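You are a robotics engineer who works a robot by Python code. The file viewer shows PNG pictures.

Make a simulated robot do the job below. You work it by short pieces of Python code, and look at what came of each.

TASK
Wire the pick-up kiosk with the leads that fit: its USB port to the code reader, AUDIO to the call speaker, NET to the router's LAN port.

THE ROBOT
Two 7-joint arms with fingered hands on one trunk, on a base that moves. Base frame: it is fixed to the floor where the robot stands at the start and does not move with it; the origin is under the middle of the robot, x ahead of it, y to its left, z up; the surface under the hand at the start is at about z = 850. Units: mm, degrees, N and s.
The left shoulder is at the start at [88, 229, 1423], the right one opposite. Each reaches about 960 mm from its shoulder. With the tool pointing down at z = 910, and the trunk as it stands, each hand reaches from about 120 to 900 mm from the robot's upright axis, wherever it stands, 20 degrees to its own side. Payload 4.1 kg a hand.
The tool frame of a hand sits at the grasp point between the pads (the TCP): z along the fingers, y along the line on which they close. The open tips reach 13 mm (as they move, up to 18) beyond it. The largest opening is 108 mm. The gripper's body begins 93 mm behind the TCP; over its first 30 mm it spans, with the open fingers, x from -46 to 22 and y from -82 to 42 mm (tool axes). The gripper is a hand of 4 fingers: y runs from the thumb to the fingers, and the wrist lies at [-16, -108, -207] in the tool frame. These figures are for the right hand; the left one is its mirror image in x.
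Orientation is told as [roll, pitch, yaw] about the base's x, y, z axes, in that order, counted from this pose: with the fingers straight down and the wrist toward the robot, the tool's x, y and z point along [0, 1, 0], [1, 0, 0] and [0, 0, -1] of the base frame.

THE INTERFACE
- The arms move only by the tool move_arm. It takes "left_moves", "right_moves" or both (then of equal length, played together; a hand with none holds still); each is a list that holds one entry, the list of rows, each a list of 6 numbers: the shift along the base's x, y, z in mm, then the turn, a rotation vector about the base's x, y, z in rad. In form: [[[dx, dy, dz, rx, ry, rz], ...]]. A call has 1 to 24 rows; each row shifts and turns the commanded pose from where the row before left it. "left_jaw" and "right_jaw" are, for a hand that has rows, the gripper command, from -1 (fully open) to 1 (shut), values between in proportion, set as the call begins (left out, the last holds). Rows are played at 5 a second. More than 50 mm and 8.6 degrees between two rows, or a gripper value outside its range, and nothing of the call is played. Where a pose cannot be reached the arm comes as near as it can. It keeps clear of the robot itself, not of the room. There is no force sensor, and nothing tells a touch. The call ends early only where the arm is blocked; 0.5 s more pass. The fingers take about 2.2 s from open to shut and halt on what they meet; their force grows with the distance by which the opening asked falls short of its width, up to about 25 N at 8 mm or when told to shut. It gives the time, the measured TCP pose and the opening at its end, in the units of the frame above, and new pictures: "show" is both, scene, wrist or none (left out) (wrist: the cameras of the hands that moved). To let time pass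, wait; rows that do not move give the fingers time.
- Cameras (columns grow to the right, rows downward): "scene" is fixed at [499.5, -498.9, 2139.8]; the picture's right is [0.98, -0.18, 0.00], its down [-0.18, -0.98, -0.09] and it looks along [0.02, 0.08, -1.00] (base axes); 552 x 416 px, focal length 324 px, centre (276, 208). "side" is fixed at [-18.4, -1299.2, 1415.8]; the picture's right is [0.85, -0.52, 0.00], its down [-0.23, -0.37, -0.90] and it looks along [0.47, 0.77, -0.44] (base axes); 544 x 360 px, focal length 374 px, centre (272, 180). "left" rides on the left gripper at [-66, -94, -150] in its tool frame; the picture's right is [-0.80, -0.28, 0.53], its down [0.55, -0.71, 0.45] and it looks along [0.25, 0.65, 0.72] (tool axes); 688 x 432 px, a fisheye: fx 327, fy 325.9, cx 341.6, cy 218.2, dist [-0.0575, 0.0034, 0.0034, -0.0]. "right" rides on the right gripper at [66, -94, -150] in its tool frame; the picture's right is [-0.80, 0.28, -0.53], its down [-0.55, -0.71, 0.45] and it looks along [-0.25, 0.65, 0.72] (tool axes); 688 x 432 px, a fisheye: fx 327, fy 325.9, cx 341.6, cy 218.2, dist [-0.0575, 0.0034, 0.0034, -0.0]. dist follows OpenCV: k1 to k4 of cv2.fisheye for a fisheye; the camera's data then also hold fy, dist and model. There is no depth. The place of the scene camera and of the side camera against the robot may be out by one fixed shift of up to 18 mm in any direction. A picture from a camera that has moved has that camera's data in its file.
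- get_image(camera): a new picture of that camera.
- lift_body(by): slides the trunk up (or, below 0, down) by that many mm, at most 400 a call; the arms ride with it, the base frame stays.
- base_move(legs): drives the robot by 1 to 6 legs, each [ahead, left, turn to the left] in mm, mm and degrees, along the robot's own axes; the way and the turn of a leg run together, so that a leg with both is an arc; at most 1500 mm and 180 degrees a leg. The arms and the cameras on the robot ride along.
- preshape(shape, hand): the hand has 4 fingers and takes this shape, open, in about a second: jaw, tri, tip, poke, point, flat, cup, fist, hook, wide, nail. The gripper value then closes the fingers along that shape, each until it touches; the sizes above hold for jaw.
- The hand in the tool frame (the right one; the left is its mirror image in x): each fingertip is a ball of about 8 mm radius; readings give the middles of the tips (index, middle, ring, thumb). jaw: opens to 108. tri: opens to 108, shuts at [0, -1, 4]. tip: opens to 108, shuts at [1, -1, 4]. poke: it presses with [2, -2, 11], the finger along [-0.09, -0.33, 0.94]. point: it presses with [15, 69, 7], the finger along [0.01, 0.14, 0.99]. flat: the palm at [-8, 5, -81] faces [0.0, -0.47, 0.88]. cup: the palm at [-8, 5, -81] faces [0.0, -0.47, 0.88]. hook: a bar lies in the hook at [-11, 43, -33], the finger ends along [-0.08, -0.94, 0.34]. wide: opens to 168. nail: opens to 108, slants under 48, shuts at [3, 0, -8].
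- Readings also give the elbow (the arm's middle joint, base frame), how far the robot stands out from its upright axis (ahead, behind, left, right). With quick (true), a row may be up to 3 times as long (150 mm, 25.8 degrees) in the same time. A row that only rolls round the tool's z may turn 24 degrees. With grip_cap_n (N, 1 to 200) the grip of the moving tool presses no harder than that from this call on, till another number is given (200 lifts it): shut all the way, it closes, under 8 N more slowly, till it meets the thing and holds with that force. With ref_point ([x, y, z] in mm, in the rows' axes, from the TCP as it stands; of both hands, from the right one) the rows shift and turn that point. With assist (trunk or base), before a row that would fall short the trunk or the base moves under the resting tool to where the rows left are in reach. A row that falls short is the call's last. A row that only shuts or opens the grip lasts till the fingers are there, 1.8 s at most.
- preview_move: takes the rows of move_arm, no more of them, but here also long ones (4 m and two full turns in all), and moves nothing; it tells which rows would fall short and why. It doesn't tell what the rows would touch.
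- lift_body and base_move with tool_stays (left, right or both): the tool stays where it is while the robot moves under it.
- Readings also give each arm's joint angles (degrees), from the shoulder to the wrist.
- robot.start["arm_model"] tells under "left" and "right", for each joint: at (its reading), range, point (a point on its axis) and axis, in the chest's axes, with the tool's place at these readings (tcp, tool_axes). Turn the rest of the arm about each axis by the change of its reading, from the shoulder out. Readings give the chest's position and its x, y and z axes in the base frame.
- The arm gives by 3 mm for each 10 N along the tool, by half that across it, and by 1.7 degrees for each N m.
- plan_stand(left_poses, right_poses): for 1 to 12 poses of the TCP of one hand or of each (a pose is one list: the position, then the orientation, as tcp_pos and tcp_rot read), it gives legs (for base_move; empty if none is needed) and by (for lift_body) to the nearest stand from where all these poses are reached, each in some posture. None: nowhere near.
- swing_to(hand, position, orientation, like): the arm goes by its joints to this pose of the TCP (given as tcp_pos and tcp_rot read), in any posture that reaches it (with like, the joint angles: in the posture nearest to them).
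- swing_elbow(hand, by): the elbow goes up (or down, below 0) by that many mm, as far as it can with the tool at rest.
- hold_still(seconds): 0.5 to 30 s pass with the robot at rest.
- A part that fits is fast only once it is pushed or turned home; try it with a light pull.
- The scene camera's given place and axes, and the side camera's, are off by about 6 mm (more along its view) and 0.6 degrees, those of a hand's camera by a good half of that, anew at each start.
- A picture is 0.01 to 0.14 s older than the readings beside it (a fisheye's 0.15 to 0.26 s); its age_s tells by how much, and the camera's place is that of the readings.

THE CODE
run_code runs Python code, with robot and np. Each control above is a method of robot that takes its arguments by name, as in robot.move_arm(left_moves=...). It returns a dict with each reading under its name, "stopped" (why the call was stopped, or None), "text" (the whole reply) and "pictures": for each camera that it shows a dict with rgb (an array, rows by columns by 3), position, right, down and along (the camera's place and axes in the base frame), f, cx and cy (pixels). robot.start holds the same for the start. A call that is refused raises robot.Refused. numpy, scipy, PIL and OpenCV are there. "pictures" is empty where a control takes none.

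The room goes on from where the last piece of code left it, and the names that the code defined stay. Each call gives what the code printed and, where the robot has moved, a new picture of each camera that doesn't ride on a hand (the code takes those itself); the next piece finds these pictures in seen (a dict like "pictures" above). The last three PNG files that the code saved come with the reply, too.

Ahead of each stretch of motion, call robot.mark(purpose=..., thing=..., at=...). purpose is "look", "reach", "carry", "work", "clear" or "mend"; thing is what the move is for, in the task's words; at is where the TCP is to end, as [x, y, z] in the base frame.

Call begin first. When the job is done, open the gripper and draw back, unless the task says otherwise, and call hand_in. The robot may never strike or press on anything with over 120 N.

Request:
begin()

```text
The code runs in /workdir/runs/start0.
time: 0.0
left_tcp_pos: [651.8, -39.2, 1280.9]
left_tcp_rot: [0.0, 0.1, 0.1]
left_width: 107.7
left_shape: jaw
left_fingertips: [[-9.7, 60.9, 4.3], [10.1, 61.6, 4.1], [28.2, 61.3, 0.2], [7.3, -60.8, 1.9]]
left_joint angles: [126.1, 34.3, -116.9, 109.5, 76.1, -51.3, 107.2]
left_elbow: [398.5, 248.4, 1647.1]
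right_tcp_pos: [397.7, -543.7, 1270.4]
right_tcp_rot: [0.1, 0.1, 0.0]
right_width: 107.6
right_shape: jaw
right_fingertips: [[8.6, 60.2, 4.0], [-10.2, 62.0, 4.5], [-28.1, 61.8, 0.2], [-7.3, -61.3, 2.5]]
right_joint angles: [-19.6, 68.7, 48.1, 134.6, 78.6, -89.8, 23.5]
right_elbow: [11.1, -603.9, 1280.6]
trunk travel left (down, up): [-897.0, 43.0]
robot x, y, heading: [1.3, 0.8, -0.1]
stands out: [734.0, 289.0, 321.0, 679.0]
chest position: [4.9, -4.3, 1390.6]
chest axes: [[1.0, 0.0, -0.0029], [0.0, 1.0, 0.0022], [0.0029, -0.0022, 1.0]]
at 0 s; pictures: scene, side
```

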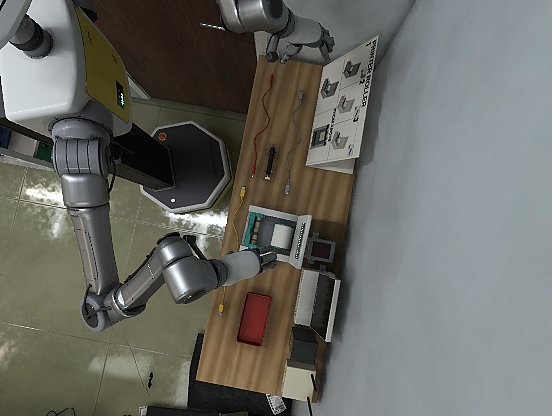

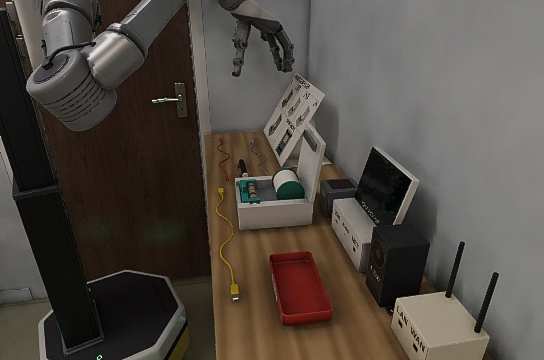

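```python
from PIL import Image
import cv2, os, json
print(os.getcwd())
print(robot.start.keys())
print(robot.start['text'])
print(robot.start['arm_model'])
def save(im,name,s=1,box=None):
    a=im['rgb'] if isinstance(im,dict) else im
    if box: a=a[box[1]:box[3],box[0]:box[2]]
    a=cv2.resize(np.ascontiguousarray(a),None,fx=s,fy=s,interpolation=cv2.INTER_CUBIC)
    Image.fromarray(a).save(name)
P={}
for c in ['scene','side','left','right']:
    r=robot.get_image(camera=c)
    P[c]=r['pictures'][c]
    print(c,{k:v for k,v in P[c].items() if k!='rgb'})
save(P['left'],'l.png',2);save(P['right'],'r.png',2);save(P['side'],'s.png',3)
```

```text
/workdir/runs/start0
dict_keys(['stopped', 'text', 'time', 'left_tcp_pos', 'left_tcp_rot', 'left_width', 'left_shape', 'left_fingertips', 'left_joint angles', 'left_elbow', 'right_tcp_pos', 'right_tcp_rot', 'right_width', 'right_shape', 'right_fingertips', 'right_joint angles', 'right_elbow', 'trunk travel left (down, up)', 'robot x, y, heading', 'stands out', 'chest position', 'chest axes', 'pictures', 'arm_model'])
time: 0.0
left_tcp_pos: [651.8, -39.2, 1280.9]
left_tcp_rot: [0.0, 0.1, 0.1]
left_width: 107.7
left_shape: jaw
left_fingertips: [[-9.7, 60.9, 4.3], [10.1, 61.6, 4.1], [28.2, 61.3, 0.2], [7.3, -60.8, 1.9]]
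left_joint angles: [126.1, 34.3, -116.9, 109.5, 76.1, -51.3, 107.2]
left_elbow: [398.5, 248.4, 1647.1]
right_tcp_pos: [397.7, -543.7, 1270.4]
right_tcp_rot: [0.1, 0.1, 0.0]
right_width: 107.6
right_shape: jaw
right_fingertips: [[8.6, 60.2, 4.0], [-10.2, 62.0, 4.5], [-28.1, 61.8, 0.2], [-7.3, -61.3, 2.5]]
right_joint angles: [-19.6, 68.7, 48.1, 134.6, 78.6, -89.8, 23.5]
right_elbow: [11.1, -603.9, 1280.6]
trunk travel left (down, up): [-897.0, 43.0]
robot x, y, heading: [1.3, 0.8, -0.1]
stands out: [734.0, 289.0, 321.0, 679.0]
chest position: [4.9, -4.3, 1390.6]
chest axes: [[1.0, 0.0, -0.0029], [0.0, 1.0, 0.0022], [0.0029, -0.0022, 1.0]]
{'left': {'at': [126.11, 34.29, -116.94, 109.53, 76.14, -51.31, 107.19], 'range': [[-66.0, 170.0], [-23.0, 147.0], [-147.0, 147.0], [2.0, 144.0], [-164.0, 164.0], [-115.0, 115.0], [-172.0, 172.0]], 'point': [[65.9, 168.7, 0.1], [83.4, 232.2, 33.1], [171.9, 245.5, 105.1], [393.5, 252.8, 258.9], [442.1, 169.3, 205.8], [535.4, -17.7, 101.1], [568.7, -17.9, 57.4]], 'axis': [[0.0009, -0.956, -0.2934], [-0.5916, -0.237, 0.7706], [-0.7703, -0.1159, -0.6271], [0.4196, 0.6483, -0.6353], [-0.1951, 0.7479, 0.6345], [-0.7602, 0.2935, -0.5797], [-0.6057, 0.0028, 0.7957]], 'slides': [False, False, False, False, False, False, False], 'tcp': [644.6, -34.6, -105.2], 'tool_axes': [[0.0, 1.0, -0.0036], [1.0, 0.0001, 0.0048], [0.0048, -0.0036, -1.0]]}, 'right': {'at': [-19.56, 68.71, 48.06, 134.58, 78.63, -89.76, 23.54], 'range': [[-66.0, 170.0], [-23.0, 147.0], [-147.0, 147.0], [2.0, 144.0], [-164.0, 164.0], [-115.0, 115.0], [-172.0, 172.0]], 'point': [[65.9, -162.6, 0.9], [58.7, -235.8, 2.2], [34.8, -341.7, -35.4], [5.2, -599.6, -108.9], [96.1, -585.6, -48.1], [281.2, -555.2, 91.4], [314.5, -555.4, 47.7]], 'axis': [[-0.0009, -0.9547, 0.2976], [-0.9432, 0.0996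, 0.3168], [-0.2073, -0.9219, -0.3273], [-0.5282, -0.1761, 0.8307], [0.7321, 0.4012, 0.5506], [0.3177, -0.916, 0.2451], [0.6057, -0.0029, -0.7957]], 'slides': [False, False, False, False, False, False, False], 'tcp': [390.4, -539.8, -115.1], 'tool_axes': [[0.0001, 1.0, -0.0035], [1.0, -0.0001, 0.0049], [0.0049, -0.0035, -1.0]]}}
scene {'position': array([ 499.5, -498.9, 2139.8]), 'right': array([ 0.9836, -0.1803,  0.    ]), 'down': array([-0.1796, -0.98  , -0.0857]), 'along': array([ 0.0155,  0.0843, -0.9963]), 'f': 323.8, 'cx': 276.0, 'cy': 208.0, 'age_s': 0.084}
side {'position': array([  -18.4, -1299.2,  1415.8]), 'right': array([ 0.8524, -0.5229,  0.    ]), 'down': array([-0.2295, -0.3741, -0.8985]), 'along': array([ 0.4699,  0.7659, -0.4389]), 'f': 373.5, 'cx': 272.0, 'cy': 180.0, 'age_s': 0.093}
left {'position': array([ 559.4, -106.7, 1431.4]), 'right': array([-0.2819, -0.7981, -0.5325]), 'down': array([-0.707,  0.548, -0.447]), 'along': array([ 0.6486,  0.2504, -0.7188]), 'f': 327.0, 'cx': 341.6, 'cy': 218.2, 'fy': 325.9, 'dist': array([-0.0575,  0.0034,  0.0034, -0.    ]), 'model': 'fisheye', 'age_s': 0.218}
right {'position': array([ 304.7, -481. , 1420.7]), 'right': array([ 0.285 , -0.7968,  0.5329]), 'down': array([-0.7063, -0.5504, -0.4452]), 'along': array([ 0.6481, -0.2494, -0.7196]), 'f': 327.0, 'cx': 341.6, 'cy': 218.2, 'fy': 325.9, 'dist': array([-0.0575,  0.0034,  0.0034, -0.    ]), 'model': 'fisheye', 'age_s': 0.23}
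at 0 s; pictures: l.png, r.png, s.png
```

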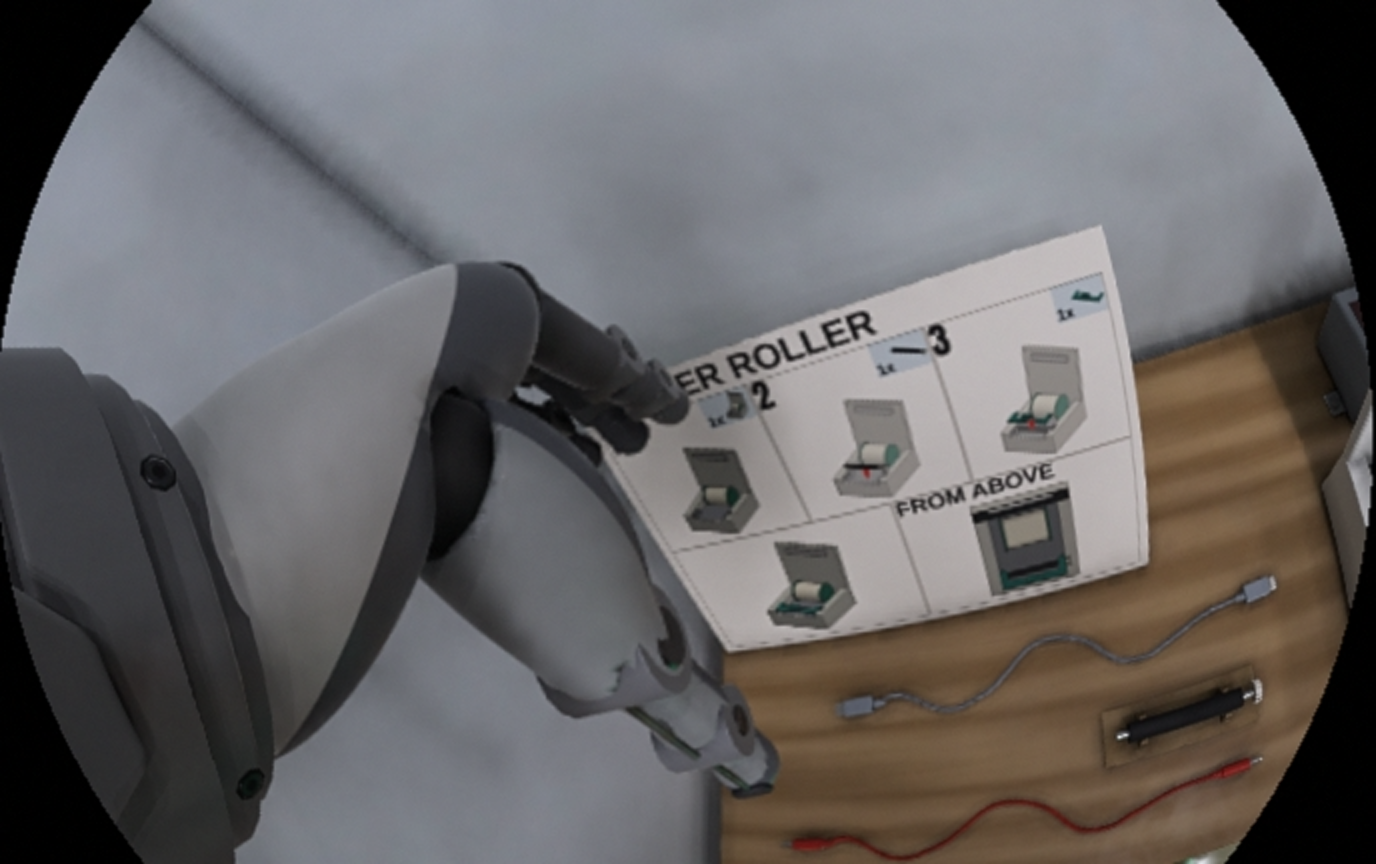

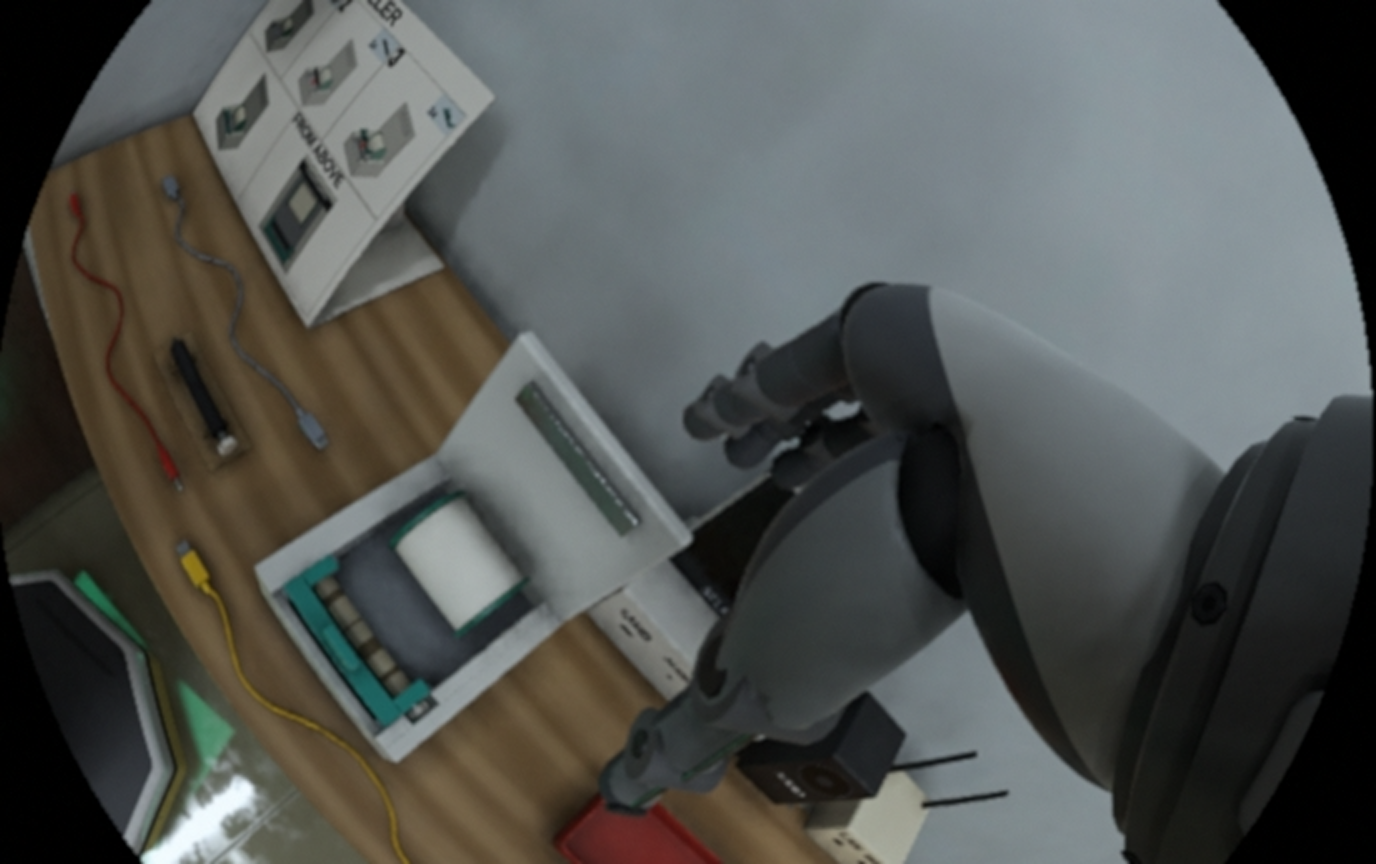

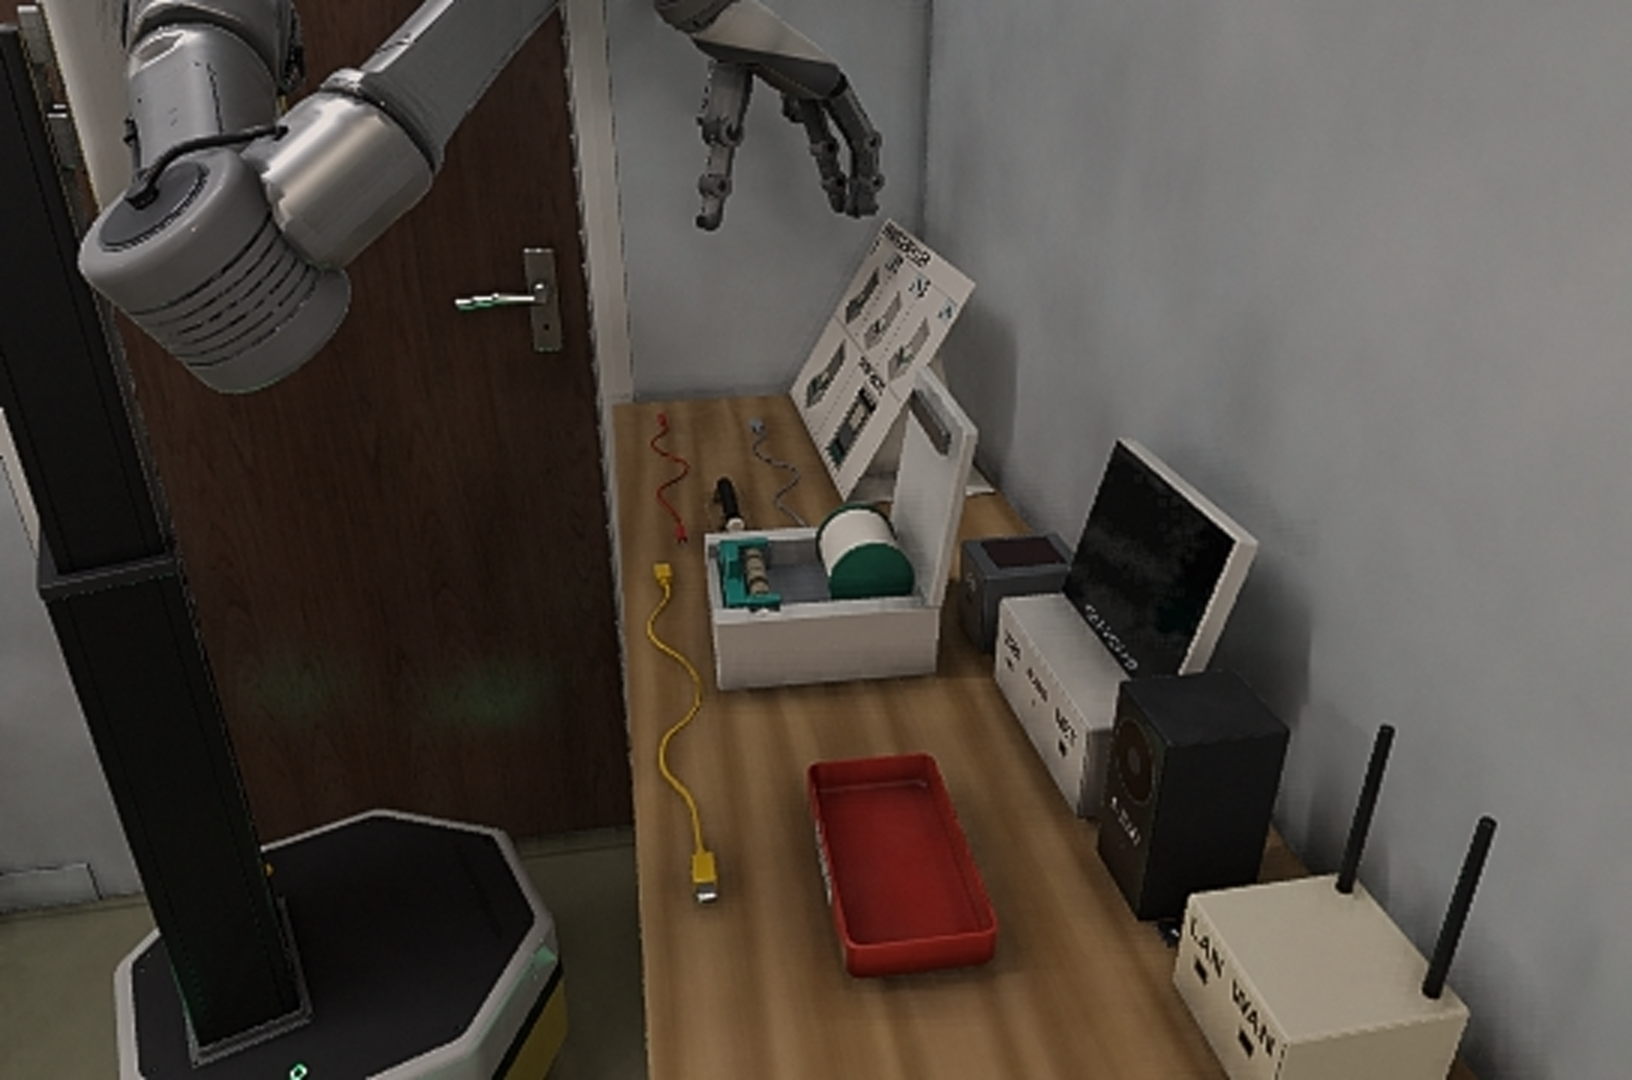

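```python
def avg(c,n=8):
    A=[];
    for i in range(n):
        p=robot.get_image(camera=c)['pictures'][c]; A.append(p['rgb'].astype(float))
    p=dict(p); p['rgb']=np.clip(np.mean(A,0),0,255).astype(np.uint8); return p
P0={c:avg(c,6) for c in ['scene','side','left','right']}
save(P0['scene'],'a.png',7,(190,180,370,416))
save(P0['scene'],'b.png',7,(210,30,390,240))
save(P0['side'],'c.png',7,(290,130,520,360))
```

```text
at 0 s; pictures: a.png, b.png, c.png
```

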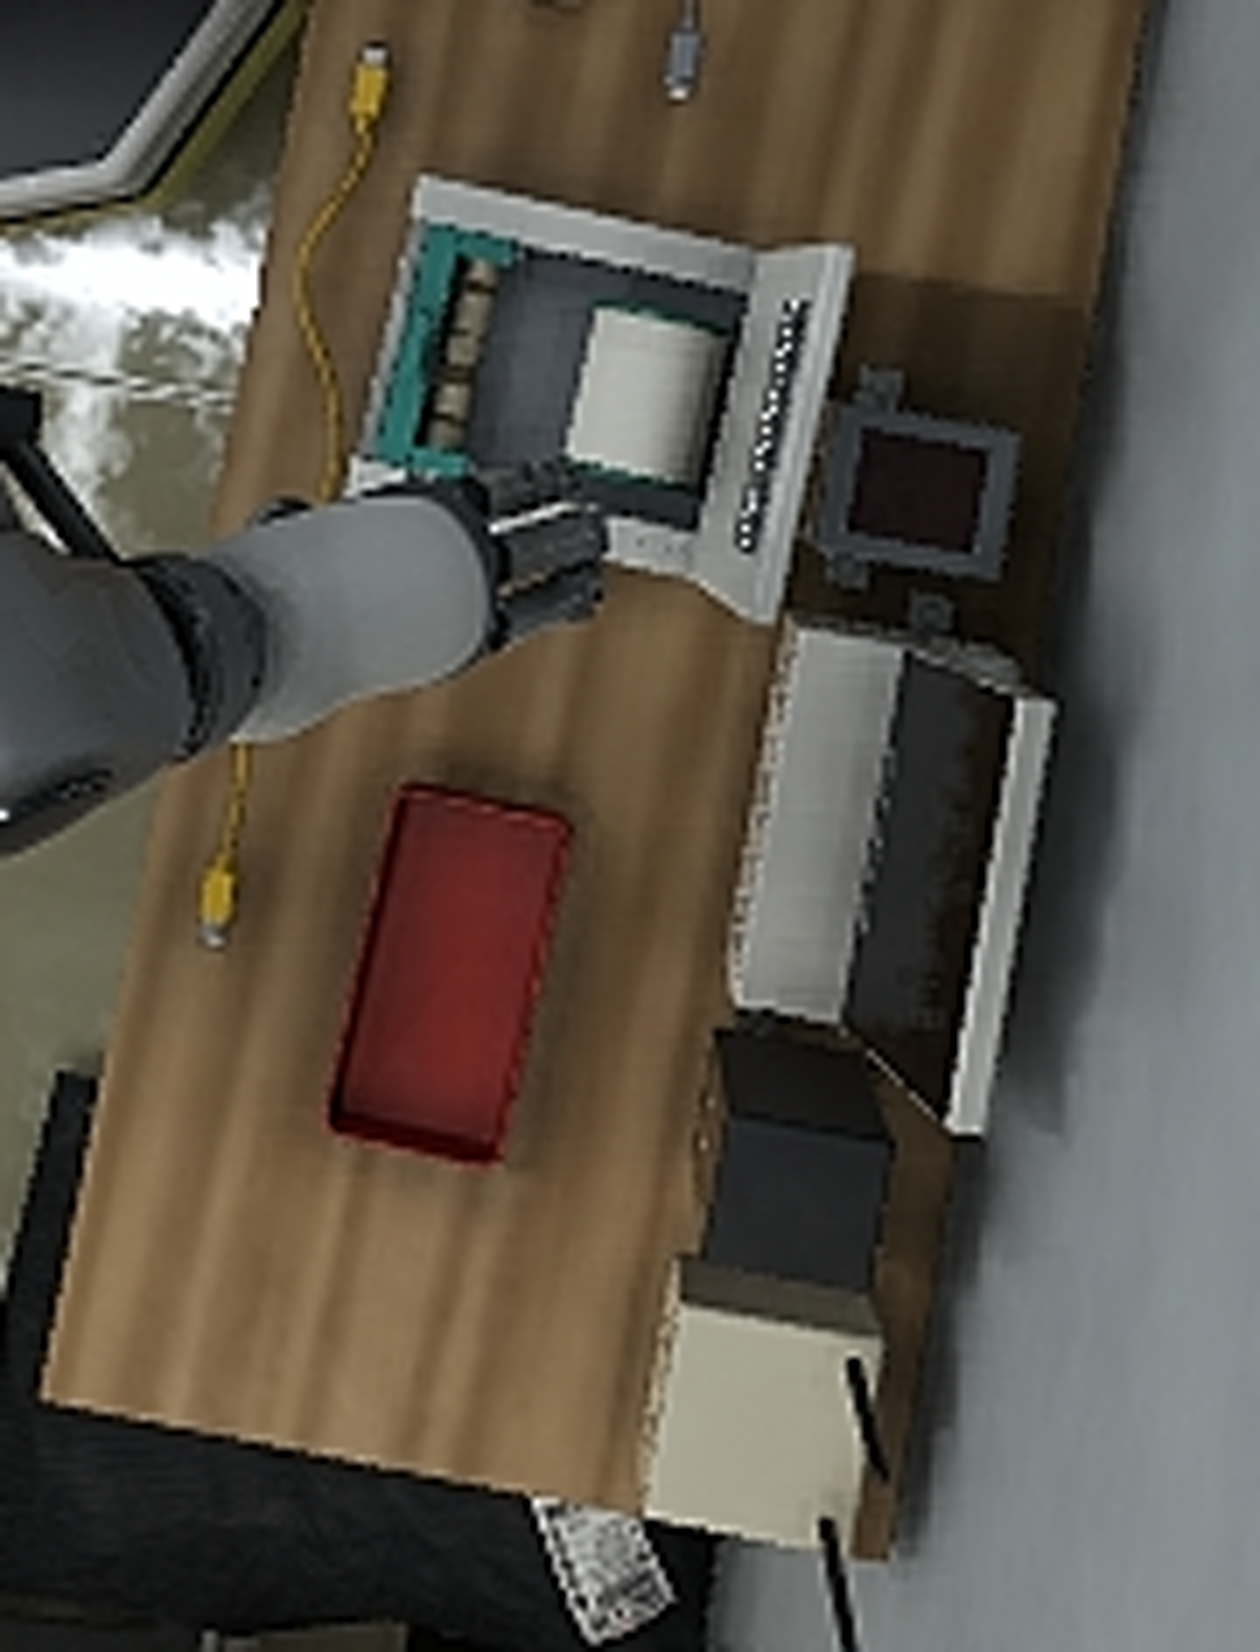

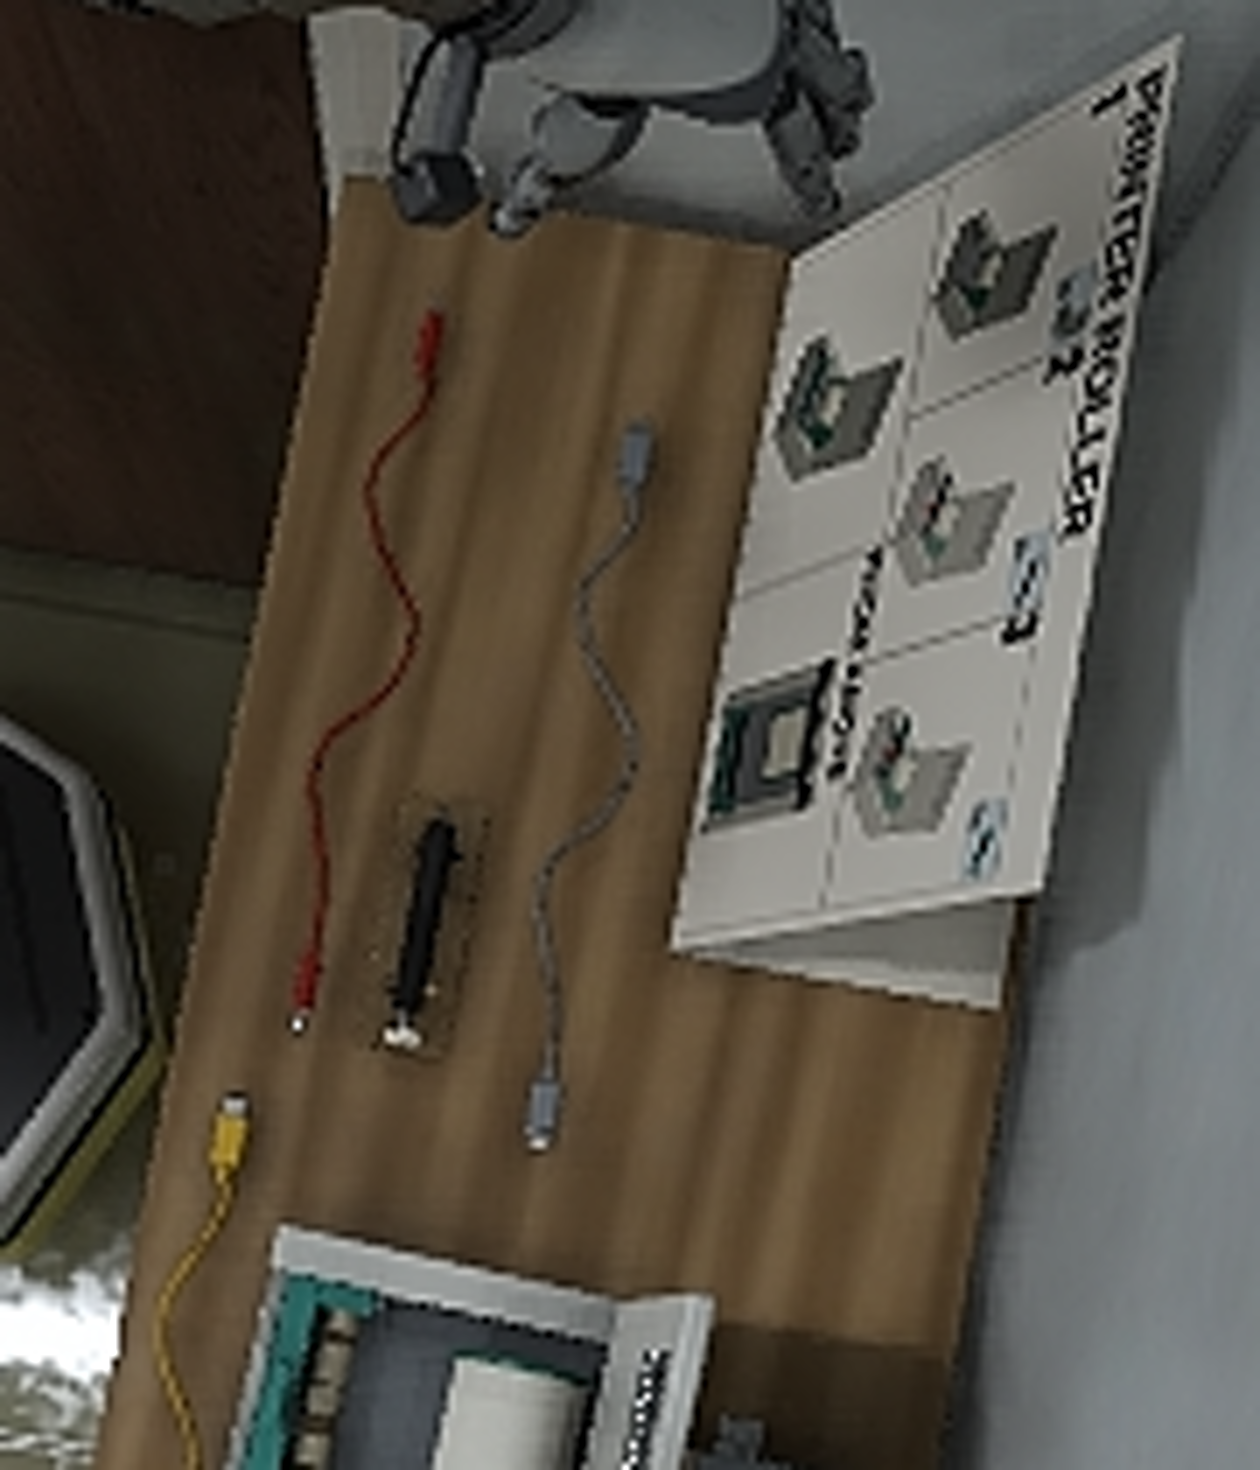

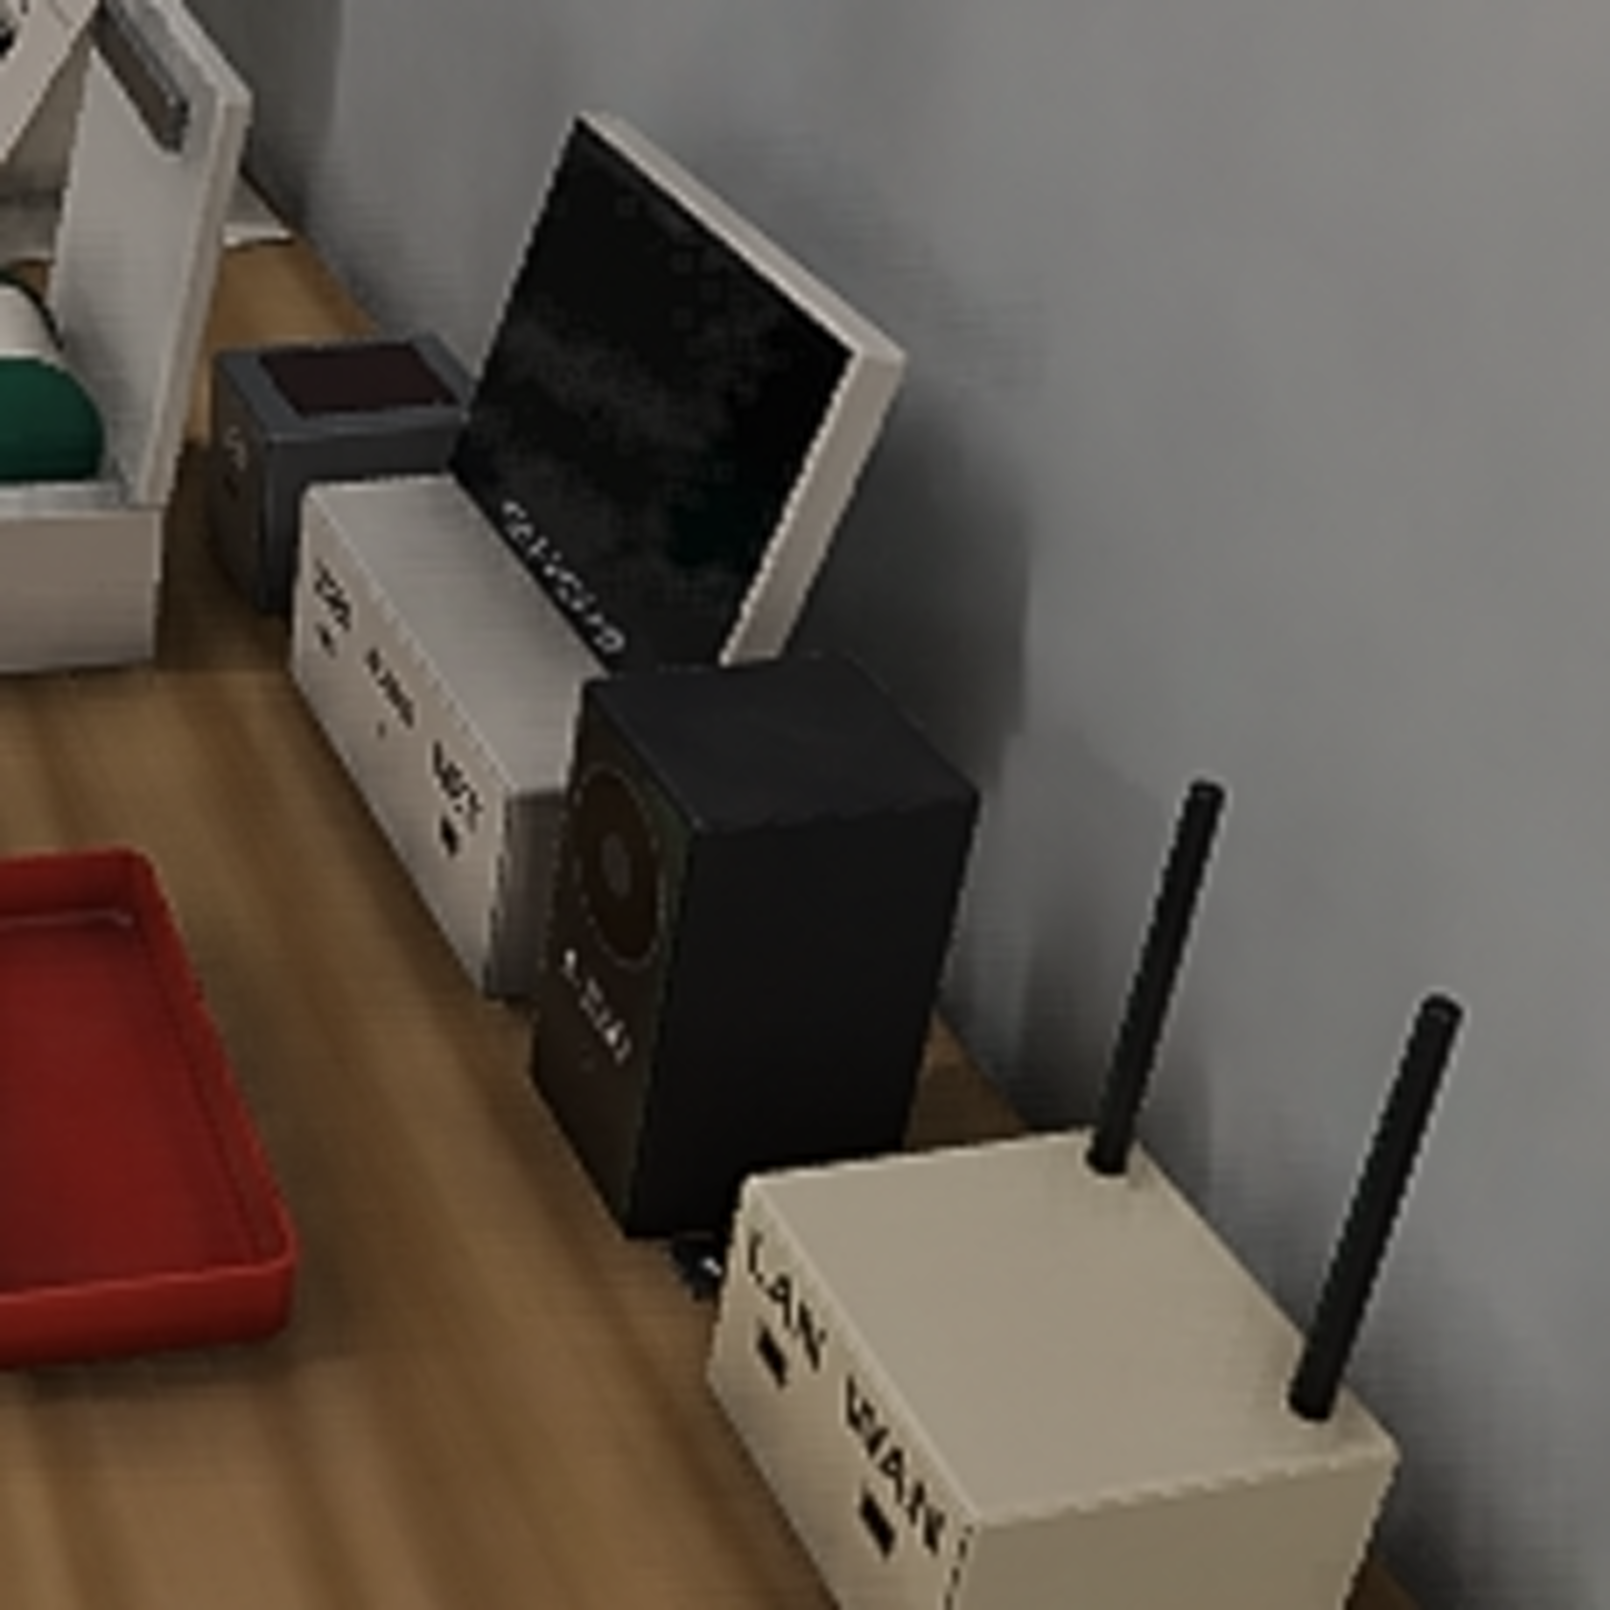

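```python
from scipy.spatial.transform import Rotation as Rot
from scipy.optimize import least_squares
np.set_printoptions(precision=1,suppress=True,linewidth=150)
def ray(p,u,v):
    if 'dist' in p:
        K=np.array([[p['f'],0,p['cx']],[0,p['fy'],p['cy']],[0,0,1.]])
        xd=(u-p['cx'])/p['f']; yd=(v-p['cy'])/p['fy']; td=np.hypot(xd,yd); k=p['dist']; t=td
        for i in range(20):
            t=t-(t*(1+k[0]*t**2+k[1]*t**4+k[2]*t**6+k[3]*t**8)-td)/(1+3*k[0]*t**2+5*k[1]*t**4+7*k[2]*t**6)
        c=np.array([np.sin(t)*xd/max(td,1e-9),np.sin(t)*yd/max(td,1e-9),np.cos(t)])
    else:
        c=np.array([(u-p['cx'])/p['f'],(v-p['cy'])/p['f'],1.]); c/=np.linalg.norm(c)
    d=c[0]*np.array(p['right'])+c[1]*np.array(p['down'])+c[2]*np.array(p['along'])
    return np.array(p['position'],float),d/np.linalg.norm(d)
def proj(p,X):
    X=np.atleast_2d(np.array(X,float))-p['position']
    x=X@p['right'];y=X@p['down'];z=X@p['along']
    if 'dist' in p:
        r=np.hypot(x,y);t=np.arctan2(r,z);k=p['dist'];td=t*(1+k[0]*t**2+k[1]*t**4+k[2]*t**6+k[3]*t**8)
        o=np.stack([p['cx']+p['f']*td*x/r,p['cy']+p['fy']*td*y/r],1)
    else: o=np.stack([p['cx']+p['f']*x/z,p['cy']+p['f']*y/z],1)
    return o[0] if len(o)==1 else o
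def onp(p,u,v,val,ax=2):
    o,d=ray(p,u,v); return o+d*(val-o[ax])/d[ax]
def tri(*obs):
    A=np.zeros((3,3));b=np.zeros(3);R=[]
    for p,u,v in obs:
        o,d=ray(p,u,v);M=np.eye(3)-np.outer(d,d);A+=M;b+=M@o;R.append((o,M))
    X=np.linalg.solve(A,b); return X,[round(float(np.linalg.norm(M@(X-o))),1) for o,M in R]
def z(box,s):
    return lambda u,v:(box[0]+(u+.5)/s-.5,box[1]+(v+.5)/s-.5)
za=z((190,180),7);zb=z((210,30),7);zc=z((290,130),7);zs=z((0,0),3);z2=z((0,0),2)
S,D,L,Rr=P0['scene'],P0['side'],P0['left'],P0['right']
for n,a,c in [('kiosk top FL',za(792,625),zc(308,488)),('kiosk top FR',za(735,1005),zc(508,795)),('scr TL',za(1055,705),zc(615,115)),('scr TR',za(982,1135),zc(905,355)),
 ('reader FL',za(832,405),zc(222,352)),('reader FR',za(808,550),zc(270,440)),('reader BL',za(1018,432),zc(430,335)),
 ('spk FL',za(722,1118),zc(588,685)),('spk BL',za(892,1142),zc(838,652)),('spk BR',za(868,1295),zc(980,790)),
 ('rt FL',za(680,1302),zc(748,1180)),('rt FR',za(645,1518),zc(985,1530)),('rt BR',za(852,1550),zc(1398,1452)),('lid R',za(778,622),zc(248,95)),
 ('yel1',za(368,88),zs(662,572)),('yel2',za(218,895),zs(703,868)),('red1',zb(428,345),zs(662,420)),('red2',zb(305,985),zs(681,533)),('grey1',zb(635,455),zs(757,427)),
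 ('tray FR',za(328,1130),zs(848,950)),('tray BL',za(572,818),zs(932,756)),('prn FL',za(420,178),zs(706,535)),('tableFL',zb(345,178),zs(614,405))]:
    print(n,*tri((S,*a),(D,*c)))
print('prn back bottom R',onp(D,*zc(155,662),850),'front bottom R',onp(D,*zs(718,688),850))
print('reader bottom FR',onp(D,*zc(258,612),850),'kiosk bottom FL',onp(D,*zc(292,672),850),'FR',onp(D,*zc(484,992),850))
print('spk bottom', onp(D,*zc(530,1075),850),onp(D,*zc(628,1235),850),'router',onp(D,*zc(708,1378),850))
save(P0['side'],'c.png',14,(295,160,365,240))
save(P0['left'],'b.png',6,(380,270,688,432))
save(P0['right'],'a.png',6,(0,70,200,330))
```

```text
kiosk top FL [ 577.  -637.9  930.8] [3.0, 3.0]
kiosk top FR [ 508.6 -822.8  927.3] [0.5, 0.5]
scr TL [ 678.5 -677.5 1075.5] [0.1, 0.1]
scr TR [ 608.6 -862.  1072.8] [0.9, 0.9]
reader FL [ 620.2 -528.8  932.2] [4.0, 4.0]
reader FR [ 591.4 -599.9  930.5] [1.5, 1.5]
reader BL [ 712.8 -559.2  929.4] [1.4, 1.4]
spk FL [ 493.5 -858.5  993.6] [1.7, 1.7]
spk BL [ 572.5 -884.2  992.6] [0.5, 0.5]
spk BR [ 547.4 -953.   993.8] [0.9, 0.9]
rt FL [ 453.6 -970.2  914. ] [0.9, 0.9]
rt FR [  416.  -1073.9   911.5] [0.9, 0.9]
rt BR [  518.6 -1109.9   910.2] [1.3, 1.3]
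lid R [ 558.3 -615.3 1087. ] [0.7, 0.7]
yel1 [ 397.7 -303.4  857.9] [0.3, 0.3]
yel2 [ 236.7 -731.6  854.1] [2.1, 2.1]
red1 [595.8 137.5 857.4] [1.8, 1.8]
red2 [ 456.8 -224.4  857.2] [0.3, 0.3]
grey1 [704.7  51.1 852.7] [3.0, 3.0]
tray FR [ 276.8 -862.1  868.5] [3.3, 3.3]
tray BL [ 440.6 -724.9  868.1] [1.0, 1.0]
prn FL [ 422.  -366.5  921.7] [0.3, 0.3]
tableFL [566.4 250.  852.5] [2.1, 2.1]
prn back bottom R [ 535.3 -607.8  850. ] front bottom R [ 352.  -523.8  850. ]
reader bottom FR [ 594.  -599.7  850. ] kiosk bottom FL [ 577.  -641.9  850. ] FR [ 507.2 -824.   850. ]
spk bottom [ 491.7 -861.1  850. ] [ 467.6 -925.9  850. ] router [ 447.1 -975.2  850. ]
at 0 s; pictures: c.png, b.png, a.png
```

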